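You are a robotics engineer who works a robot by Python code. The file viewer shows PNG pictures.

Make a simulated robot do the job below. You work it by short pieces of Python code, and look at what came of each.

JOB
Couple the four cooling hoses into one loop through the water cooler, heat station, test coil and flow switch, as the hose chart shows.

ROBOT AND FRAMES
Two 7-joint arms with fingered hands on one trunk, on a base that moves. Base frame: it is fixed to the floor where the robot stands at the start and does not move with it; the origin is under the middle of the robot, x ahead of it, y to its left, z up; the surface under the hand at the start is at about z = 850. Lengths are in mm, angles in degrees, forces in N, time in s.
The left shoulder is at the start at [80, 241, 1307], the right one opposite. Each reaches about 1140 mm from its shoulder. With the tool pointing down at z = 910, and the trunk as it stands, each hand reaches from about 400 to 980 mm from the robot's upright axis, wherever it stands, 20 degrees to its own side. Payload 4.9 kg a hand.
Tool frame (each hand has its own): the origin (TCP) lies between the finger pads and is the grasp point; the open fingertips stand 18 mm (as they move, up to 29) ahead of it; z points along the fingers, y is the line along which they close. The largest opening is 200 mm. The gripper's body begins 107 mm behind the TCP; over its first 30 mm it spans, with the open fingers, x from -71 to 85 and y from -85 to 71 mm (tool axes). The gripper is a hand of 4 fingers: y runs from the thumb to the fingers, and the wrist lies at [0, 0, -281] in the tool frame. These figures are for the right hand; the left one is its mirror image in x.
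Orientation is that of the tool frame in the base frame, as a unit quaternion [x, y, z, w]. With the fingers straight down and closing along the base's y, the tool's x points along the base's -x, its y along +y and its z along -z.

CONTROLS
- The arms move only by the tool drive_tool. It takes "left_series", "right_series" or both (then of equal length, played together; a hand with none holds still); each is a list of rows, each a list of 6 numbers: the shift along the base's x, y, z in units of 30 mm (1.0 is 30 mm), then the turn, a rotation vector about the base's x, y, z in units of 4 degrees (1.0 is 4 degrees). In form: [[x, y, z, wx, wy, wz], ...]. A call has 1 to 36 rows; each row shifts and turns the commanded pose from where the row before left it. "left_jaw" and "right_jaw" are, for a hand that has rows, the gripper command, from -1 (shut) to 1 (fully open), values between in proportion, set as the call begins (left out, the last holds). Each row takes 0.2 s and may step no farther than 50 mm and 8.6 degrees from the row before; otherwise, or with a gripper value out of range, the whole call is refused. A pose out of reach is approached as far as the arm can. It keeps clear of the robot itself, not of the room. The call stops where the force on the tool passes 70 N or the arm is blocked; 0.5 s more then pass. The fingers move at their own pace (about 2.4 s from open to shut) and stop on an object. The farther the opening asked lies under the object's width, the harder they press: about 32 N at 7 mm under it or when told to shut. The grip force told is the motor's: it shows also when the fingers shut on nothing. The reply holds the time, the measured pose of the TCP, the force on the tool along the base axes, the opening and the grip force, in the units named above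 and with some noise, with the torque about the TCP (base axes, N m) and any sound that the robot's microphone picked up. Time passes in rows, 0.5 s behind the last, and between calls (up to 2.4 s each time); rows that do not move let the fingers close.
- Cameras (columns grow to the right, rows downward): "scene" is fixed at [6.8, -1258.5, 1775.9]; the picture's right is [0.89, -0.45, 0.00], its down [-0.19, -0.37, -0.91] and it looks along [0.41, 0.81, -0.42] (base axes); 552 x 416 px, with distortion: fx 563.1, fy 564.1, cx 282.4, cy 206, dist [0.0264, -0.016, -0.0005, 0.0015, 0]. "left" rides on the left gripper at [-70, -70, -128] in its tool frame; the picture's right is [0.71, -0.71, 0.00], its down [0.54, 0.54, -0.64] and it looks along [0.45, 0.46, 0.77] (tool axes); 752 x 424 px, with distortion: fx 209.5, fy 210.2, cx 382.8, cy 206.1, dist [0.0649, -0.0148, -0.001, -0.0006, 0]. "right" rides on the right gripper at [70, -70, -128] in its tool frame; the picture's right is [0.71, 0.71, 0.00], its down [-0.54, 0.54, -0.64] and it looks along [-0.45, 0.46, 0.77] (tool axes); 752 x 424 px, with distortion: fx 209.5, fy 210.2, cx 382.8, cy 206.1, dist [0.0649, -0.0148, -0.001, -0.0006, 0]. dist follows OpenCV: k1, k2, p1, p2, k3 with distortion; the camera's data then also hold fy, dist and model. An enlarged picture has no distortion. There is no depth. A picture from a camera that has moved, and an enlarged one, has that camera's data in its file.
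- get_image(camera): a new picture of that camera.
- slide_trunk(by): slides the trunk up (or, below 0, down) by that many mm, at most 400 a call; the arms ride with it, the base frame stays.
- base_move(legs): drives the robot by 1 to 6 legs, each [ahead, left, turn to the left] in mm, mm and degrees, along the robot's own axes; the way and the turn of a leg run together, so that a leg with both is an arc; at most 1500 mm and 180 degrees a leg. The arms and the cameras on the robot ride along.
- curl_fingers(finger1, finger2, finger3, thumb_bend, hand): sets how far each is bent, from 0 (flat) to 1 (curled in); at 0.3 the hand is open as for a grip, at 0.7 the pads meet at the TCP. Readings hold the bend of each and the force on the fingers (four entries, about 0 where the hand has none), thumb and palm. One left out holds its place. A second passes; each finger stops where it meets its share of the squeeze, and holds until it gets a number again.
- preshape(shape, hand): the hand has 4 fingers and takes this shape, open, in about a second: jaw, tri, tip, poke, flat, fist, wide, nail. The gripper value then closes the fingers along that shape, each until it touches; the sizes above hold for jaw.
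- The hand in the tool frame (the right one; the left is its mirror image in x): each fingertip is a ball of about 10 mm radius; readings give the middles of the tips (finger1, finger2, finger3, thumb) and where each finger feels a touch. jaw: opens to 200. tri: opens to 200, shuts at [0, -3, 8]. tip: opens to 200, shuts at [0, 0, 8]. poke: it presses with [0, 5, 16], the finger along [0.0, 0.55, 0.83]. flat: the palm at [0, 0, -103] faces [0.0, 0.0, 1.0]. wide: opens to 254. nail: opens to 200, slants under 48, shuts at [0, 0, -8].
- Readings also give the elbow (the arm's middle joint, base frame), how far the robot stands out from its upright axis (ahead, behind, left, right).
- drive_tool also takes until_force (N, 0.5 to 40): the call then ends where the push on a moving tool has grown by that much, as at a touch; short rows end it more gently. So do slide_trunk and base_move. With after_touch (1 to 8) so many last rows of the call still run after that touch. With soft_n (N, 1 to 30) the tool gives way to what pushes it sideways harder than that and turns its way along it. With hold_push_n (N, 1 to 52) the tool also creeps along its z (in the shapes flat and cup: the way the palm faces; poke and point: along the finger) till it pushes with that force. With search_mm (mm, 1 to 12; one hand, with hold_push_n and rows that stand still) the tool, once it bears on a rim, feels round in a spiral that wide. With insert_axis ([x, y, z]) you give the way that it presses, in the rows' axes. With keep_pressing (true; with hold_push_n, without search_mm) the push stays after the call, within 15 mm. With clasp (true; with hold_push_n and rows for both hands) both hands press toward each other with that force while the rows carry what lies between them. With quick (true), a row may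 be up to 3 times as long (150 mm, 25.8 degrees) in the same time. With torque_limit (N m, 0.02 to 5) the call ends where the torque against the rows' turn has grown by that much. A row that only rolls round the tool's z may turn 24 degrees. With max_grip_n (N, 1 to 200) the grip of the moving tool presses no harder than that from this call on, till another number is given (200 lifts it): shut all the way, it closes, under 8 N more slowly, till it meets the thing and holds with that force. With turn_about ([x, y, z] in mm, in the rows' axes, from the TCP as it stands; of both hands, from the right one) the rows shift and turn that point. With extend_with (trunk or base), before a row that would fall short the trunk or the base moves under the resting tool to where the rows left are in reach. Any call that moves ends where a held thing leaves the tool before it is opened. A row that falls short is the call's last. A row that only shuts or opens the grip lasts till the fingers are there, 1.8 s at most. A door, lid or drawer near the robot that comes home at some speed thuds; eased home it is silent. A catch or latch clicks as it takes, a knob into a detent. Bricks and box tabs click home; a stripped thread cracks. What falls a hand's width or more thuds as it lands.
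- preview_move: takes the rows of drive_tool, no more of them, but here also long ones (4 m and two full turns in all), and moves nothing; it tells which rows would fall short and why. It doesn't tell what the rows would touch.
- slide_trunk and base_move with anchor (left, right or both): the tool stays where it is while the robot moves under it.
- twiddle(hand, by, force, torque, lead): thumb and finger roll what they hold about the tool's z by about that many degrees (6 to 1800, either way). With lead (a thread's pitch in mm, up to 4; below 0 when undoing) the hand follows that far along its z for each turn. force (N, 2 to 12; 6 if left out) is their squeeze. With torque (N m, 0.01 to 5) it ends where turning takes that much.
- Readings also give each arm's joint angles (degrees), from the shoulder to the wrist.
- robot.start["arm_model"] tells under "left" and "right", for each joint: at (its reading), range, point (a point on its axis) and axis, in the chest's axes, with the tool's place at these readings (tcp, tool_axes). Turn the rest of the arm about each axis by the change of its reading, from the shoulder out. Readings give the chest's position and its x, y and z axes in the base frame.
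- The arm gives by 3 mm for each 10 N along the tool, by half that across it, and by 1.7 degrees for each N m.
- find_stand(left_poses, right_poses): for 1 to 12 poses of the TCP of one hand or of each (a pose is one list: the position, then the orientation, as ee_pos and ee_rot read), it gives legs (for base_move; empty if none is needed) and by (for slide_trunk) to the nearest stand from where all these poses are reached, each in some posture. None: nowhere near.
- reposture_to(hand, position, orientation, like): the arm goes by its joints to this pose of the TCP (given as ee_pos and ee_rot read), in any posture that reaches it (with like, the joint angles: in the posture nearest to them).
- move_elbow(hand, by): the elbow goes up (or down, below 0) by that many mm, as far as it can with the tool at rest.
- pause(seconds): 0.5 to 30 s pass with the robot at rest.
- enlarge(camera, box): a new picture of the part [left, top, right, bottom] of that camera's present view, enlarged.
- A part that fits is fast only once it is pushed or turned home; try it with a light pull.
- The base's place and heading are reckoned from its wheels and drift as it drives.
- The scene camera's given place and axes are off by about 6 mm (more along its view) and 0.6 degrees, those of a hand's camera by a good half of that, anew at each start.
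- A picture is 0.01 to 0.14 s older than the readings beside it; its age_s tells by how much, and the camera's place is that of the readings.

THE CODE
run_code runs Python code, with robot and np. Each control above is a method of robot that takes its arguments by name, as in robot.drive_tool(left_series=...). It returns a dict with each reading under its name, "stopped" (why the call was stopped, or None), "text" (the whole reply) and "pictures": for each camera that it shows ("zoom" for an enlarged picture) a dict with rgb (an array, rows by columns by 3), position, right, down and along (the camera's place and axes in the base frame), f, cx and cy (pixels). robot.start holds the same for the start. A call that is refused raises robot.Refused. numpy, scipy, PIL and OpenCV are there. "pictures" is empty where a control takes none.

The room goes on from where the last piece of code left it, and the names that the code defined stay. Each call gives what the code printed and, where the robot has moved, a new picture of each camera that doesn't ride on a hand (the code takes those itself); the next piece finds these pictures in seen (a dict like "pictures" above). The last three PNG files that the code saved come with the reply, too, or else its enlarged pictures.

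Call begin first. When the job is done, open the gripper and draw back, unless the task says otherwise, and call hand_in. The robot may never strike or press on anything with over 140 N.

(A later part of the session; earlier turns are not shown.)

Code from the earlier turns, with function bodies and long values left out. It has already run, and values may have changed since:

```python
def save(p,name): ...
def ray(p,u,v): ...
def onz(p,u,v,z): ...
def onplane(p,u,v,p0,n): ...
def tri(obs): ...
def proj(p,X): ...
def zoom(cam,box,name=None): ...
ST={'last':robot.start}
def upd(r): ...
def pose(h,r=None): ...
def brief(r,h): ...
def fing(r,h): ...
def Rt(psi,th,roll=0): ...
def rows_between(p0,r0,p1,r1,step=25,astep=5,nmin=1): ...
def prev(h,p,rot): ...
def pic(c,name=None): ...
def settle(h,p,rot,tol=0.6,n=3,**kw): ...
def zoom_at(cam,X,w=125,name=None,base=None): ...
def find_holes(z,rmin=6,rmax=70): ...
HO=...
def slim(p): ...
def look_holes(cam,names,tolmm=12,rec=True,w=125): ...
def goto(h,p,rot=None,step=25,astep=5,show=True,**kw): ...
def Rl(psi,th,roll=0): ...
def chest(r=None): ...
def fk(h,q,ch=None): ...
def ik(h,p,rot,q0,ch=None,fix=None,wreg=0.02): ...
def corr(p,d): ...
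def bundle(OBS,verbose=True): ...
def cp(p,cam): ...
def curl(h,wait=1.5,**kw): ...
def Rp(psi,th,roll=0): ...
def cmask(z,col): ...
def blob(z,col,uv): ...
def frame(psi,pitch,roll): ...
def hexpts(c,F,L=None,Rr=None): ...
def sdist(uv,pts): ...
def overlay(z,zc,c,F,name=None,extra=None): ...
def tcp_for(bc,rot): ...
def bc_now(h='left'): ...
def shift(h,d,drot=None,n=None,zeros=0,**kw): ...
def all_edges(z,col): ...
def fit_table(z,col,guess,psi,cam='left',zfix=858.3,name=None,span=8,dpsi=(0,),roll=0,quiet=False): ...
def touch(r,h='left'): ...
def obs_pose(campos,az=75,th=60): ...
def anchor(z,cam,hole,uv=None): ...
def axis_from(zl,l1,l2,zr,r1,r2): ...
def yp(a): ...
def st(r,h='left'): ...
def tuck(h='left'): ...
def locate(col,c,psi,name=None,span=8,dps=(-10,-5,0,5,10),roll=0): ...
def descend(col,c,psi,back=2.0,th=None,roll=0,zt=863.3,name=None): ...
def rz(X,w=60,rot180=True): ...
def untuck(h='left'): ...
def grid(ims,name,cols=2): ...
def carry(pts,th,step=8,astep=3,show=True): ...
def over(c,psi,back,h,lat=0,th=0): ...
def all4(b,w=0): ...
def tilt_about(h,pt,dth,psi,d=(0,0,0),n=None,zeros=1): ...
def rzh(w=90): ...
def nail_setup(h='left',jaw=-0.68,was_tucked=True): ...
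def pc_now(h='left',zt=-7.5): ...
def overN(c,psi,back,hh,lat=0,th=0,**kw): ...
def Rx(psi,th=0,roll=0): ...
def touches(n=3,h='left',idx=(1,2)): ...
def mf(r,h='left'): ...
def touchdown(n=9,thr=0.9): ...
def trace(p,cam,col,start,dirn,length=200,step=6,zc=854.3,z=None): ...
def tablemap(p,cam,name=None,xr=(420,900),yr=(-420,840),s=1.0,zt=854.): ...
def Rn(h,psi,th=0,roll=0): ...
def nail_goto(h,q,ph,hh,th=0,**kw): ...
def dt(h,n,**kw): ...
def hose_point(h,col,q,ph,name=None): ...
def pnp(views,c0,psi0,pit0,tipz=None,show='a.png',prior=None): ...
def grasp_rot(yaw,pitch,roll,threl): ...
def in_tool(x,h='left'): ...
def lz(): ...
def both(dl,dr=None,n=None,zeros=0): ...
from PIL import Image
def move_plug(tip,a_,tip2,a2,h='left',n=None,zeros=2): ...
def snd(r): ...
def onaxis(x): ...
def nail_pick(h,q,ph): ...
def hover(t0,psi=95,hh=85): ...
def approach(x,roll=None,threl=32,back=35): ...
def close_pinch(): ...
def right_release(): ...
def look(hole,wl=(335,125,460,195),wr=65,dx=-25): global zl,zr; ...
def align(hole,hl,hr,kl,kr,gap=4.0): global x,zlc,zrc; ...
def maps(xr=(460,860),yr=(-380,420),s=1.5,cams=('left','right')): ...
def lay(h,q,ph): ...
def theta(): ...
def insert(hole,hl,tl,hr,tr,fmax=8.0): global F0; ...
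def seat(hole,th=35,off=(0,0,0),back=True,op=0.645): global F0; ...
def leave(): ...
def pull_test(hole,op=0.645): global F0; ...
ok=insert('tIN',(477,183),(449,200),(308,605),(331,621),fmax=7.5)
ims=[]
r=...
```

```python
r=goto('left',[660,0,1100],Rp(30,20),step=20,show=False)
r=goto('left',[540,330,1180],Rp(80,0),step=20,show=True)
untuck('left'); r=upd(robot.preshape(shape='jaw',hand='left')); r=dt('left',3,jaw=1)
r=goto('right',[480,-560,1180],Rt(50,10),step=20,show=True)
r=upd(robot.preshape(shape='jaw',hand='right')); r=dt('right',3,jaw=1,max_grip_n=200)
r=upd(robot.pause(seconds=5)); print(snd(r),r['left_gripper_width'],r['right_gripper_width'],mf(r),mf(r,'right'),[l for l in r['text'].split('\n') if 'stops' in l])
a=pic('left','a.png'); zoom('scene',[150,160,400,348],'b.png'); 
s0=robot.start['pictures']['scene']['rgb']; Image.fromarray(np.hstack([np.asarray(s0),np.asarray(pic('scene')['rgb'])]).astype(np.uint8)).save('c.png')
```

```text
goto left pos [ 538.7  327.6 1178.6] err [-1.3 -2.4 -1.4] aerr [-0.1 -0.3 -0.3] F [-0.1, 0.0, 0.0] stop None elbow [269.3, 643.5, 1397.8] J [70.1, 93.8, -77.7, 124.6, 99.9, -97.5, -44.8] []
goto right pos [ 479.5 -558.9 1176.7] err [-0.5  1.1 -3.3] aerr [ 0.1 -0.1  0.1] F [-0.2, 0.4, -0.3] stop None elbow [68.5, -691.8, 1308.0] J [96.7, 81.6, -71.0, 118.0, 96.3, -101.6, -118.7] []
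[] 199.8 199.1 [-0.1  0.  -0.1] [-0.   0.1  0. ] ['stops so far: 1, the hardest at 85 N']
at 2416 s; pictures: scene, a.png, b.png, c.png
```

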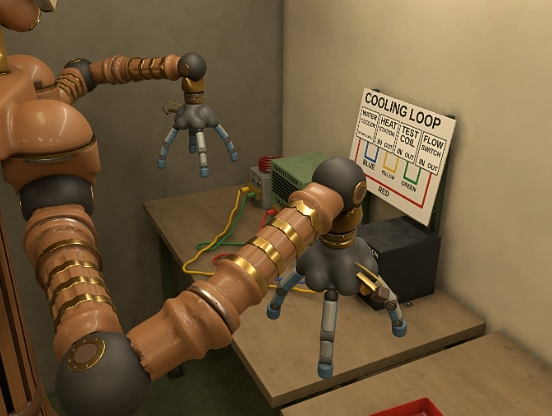

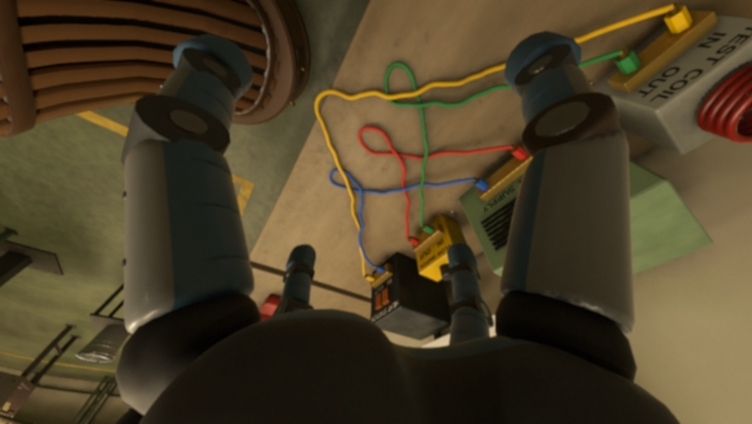

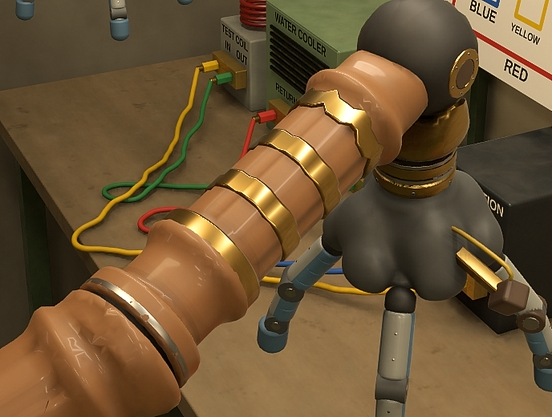

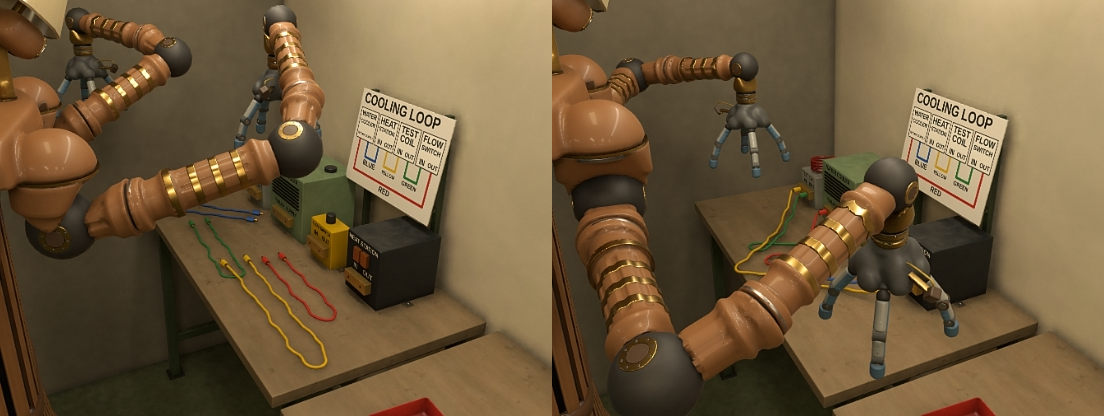

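```python
r = robot.pause(seconds=1)
print(r['text'][:1500])
from PIL import Image
p = robot.get_image(camera='scene')['pictures']['scene']
Image.fromarray(p['rgb']).resize((1104,832), Image.LANCZOS).save('final_scene.png')
p = robot.get_image(camera='left')['pictures']['left']
Image.fromarray(p['rgb']).resize((1504,848), Image.LANCZOS).save('final_left.png')
p = robot.get_image(camera='right')['pictures']['right']
Image.fromarray(p['rgb']).resize((1504,848), Image.LANCZOS).save('final_right.png')
```

```text
t: 2417.2
left_ee_pos: [539.3, 327.1, 1179.7]
left_ee_rot: [0.996, -0.09, 0.003, 0.001]
left_ft_force: [0.9, 0.2, -0.4]
left_mean force: [-0.1, -0.13, -0.01]
left_ft_torque: [-0.01, 0.0, 0.0]
left_gripper_width: 199.8
left_finger_force: 0.1
left_shape: jaw
left_bend: [0.3, 0.3, 0.3, 0.3]
left_finger forces: [0.0, 0.0, 0.0, 0.1, 0.0, 0.0]
left_fingertips: [[-110.5, 0.3, 8.1], [-0.2, 109.5, 9.2], [110.2, -0.1, 8.2], [-0.1, -110.0, 8.3]]
left_joint angles: [70.0, 94.0, -77.9, 124.5, 99.9, -97.4, -44.8]
left_elbow: [269.4, 647.2, 1401.3]
right_ee_pos: [479.9, -559.9, 1176.6]
right_ee_rot: [-0.423, 0.902, 0.037, 0.08]
right_ft_force: [0.5, 0.1, 0.1]
right_mean force: [-0.32, 0.15, -0.11]
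right_ft_torque: [0.0, 0.0, 0.05]
right_gripper_width: 199.1
right_finger_force: 0.1
right_shape: jaw
right_bend: [0.3, 0.3, 0.3, 0.29]
right_finger forces: [0.0, 0.0, 0.1, 0.0, 0.1, 0.1]
right_fingertips: [[109.4, 0.2, 8.2], [0.0, 110.2, 8.2], [-109.8, -0.2, 9.3], [0.0, -109.1, 8.3]]
right_joint angles: [96.6, 81.7, -71.0, 117.9, 96.4, -101.7, -118.7]
right_elbow: [68.5, -691.8, 1308.0]
trunk travel left (down, up): [-375.0, 465.0]
robot x, y, heading: [0.8, -3.7, -0.1]
stands out: [661.0, 300.0, 722.0, 763.0]
chest position: [3.4, -4.2, 1359.9]
chest axes: [[1.0, 0.0, -0.0029], [0.0, 1.0, 0.0007], [0.0029, -0.0007, 1.0]]
stops so far: 1, the hardest at 85 N
at 2417 s; pictures: scene, final_scene.png, final_left.png, final_right.png
```

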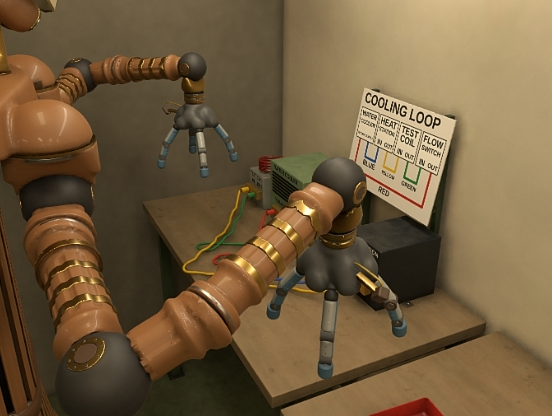

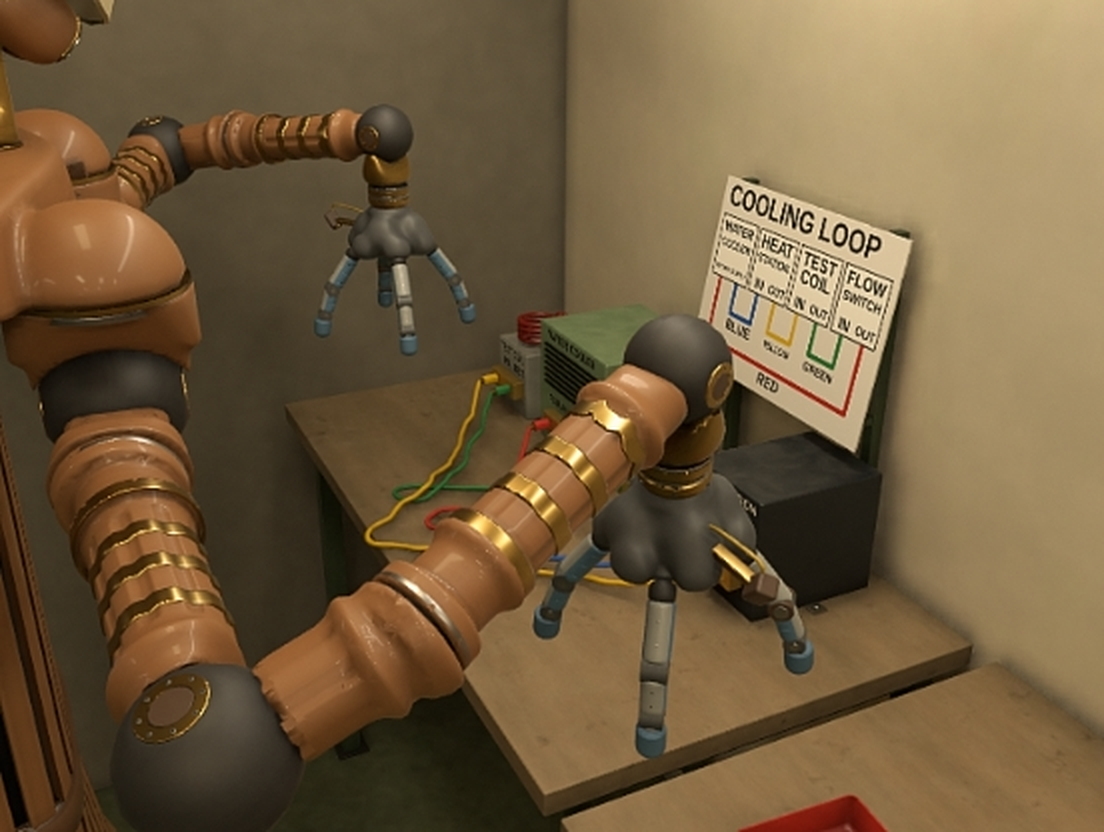

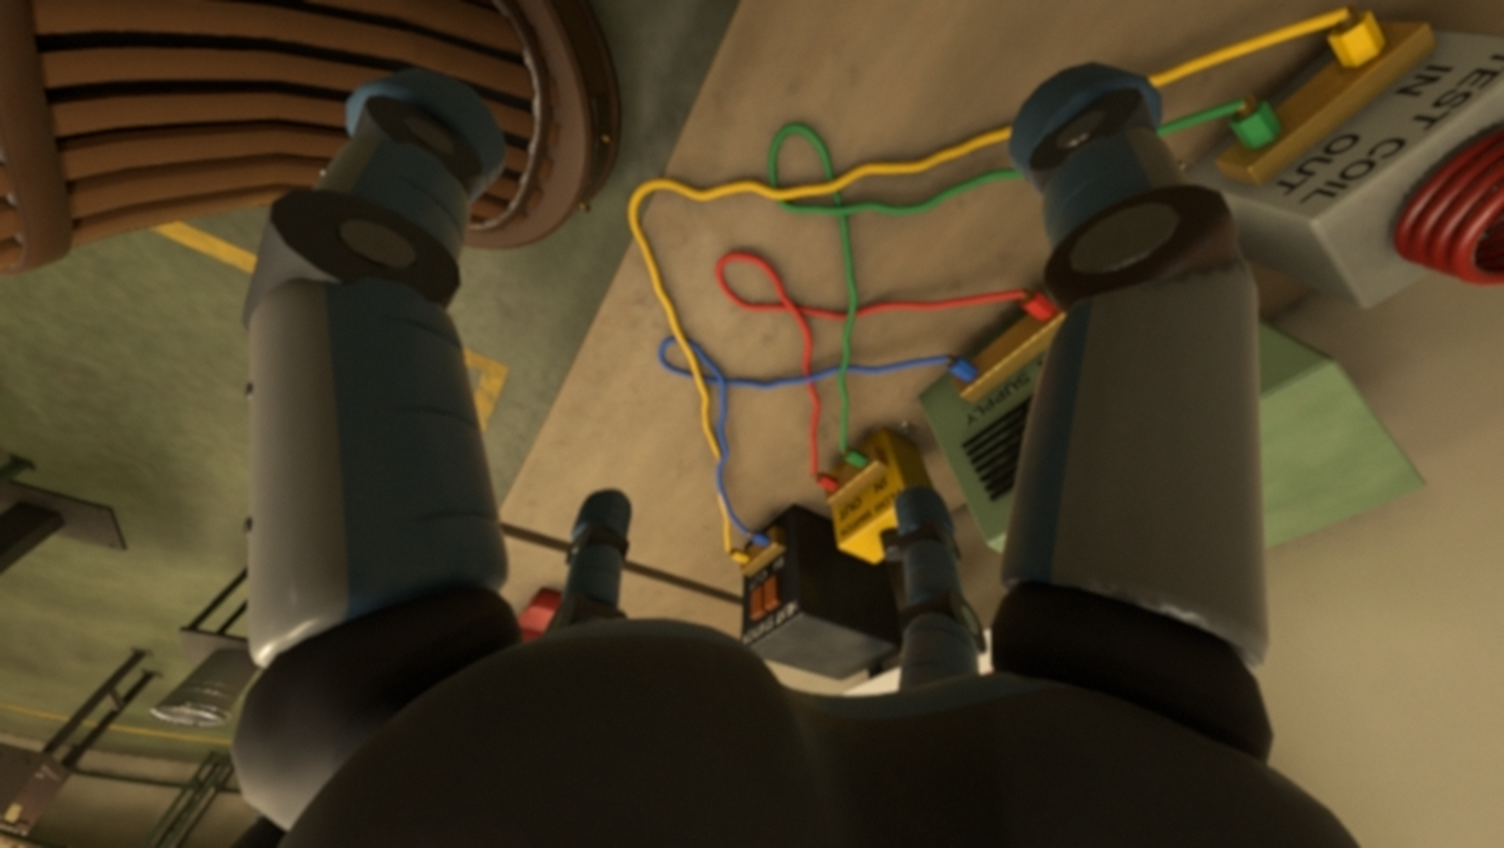

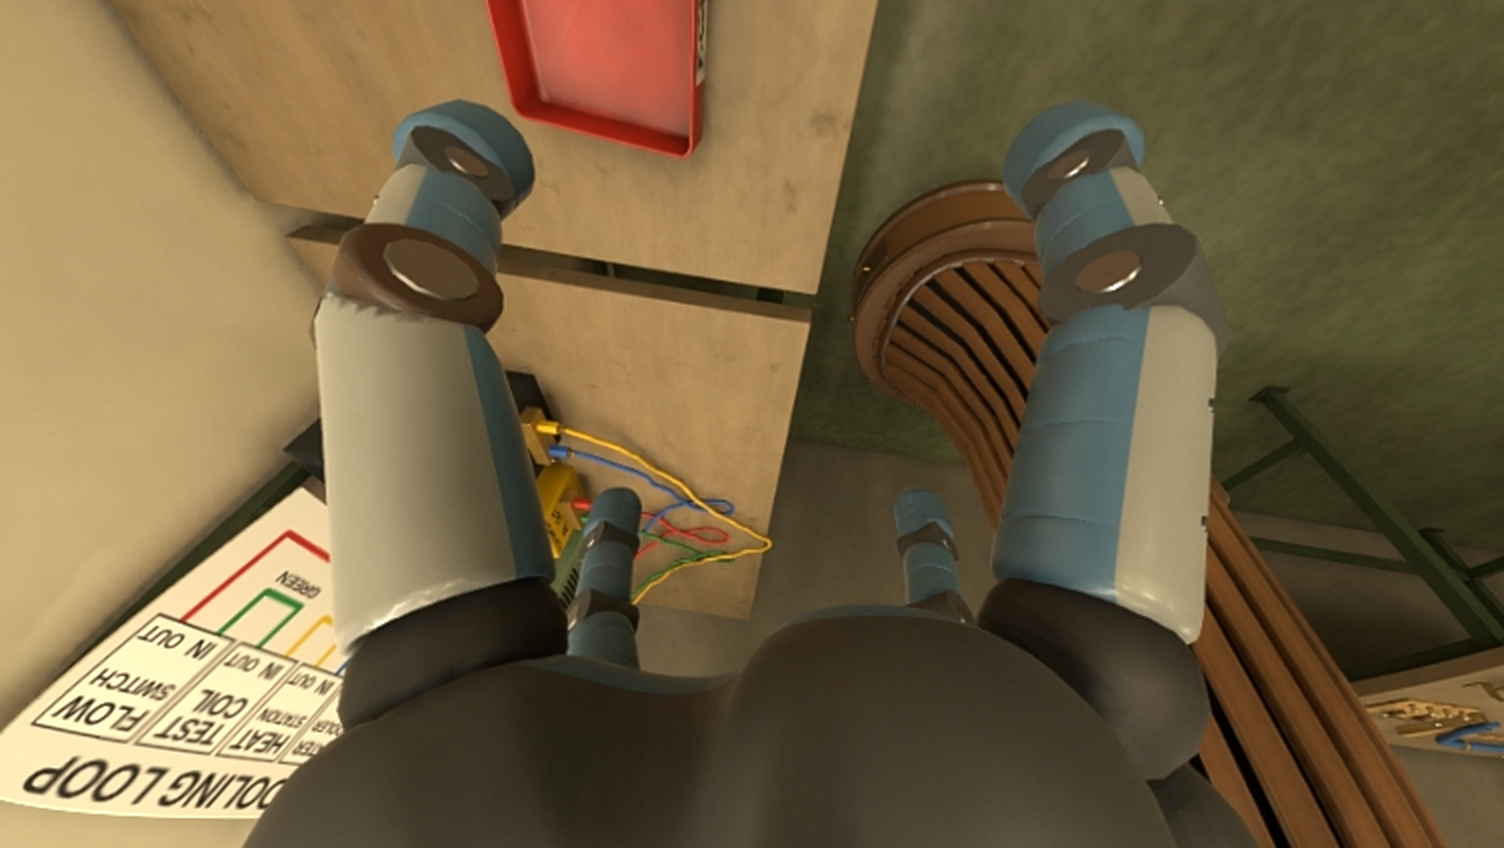

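Request:
hand_in()

```text
Handed in.
```

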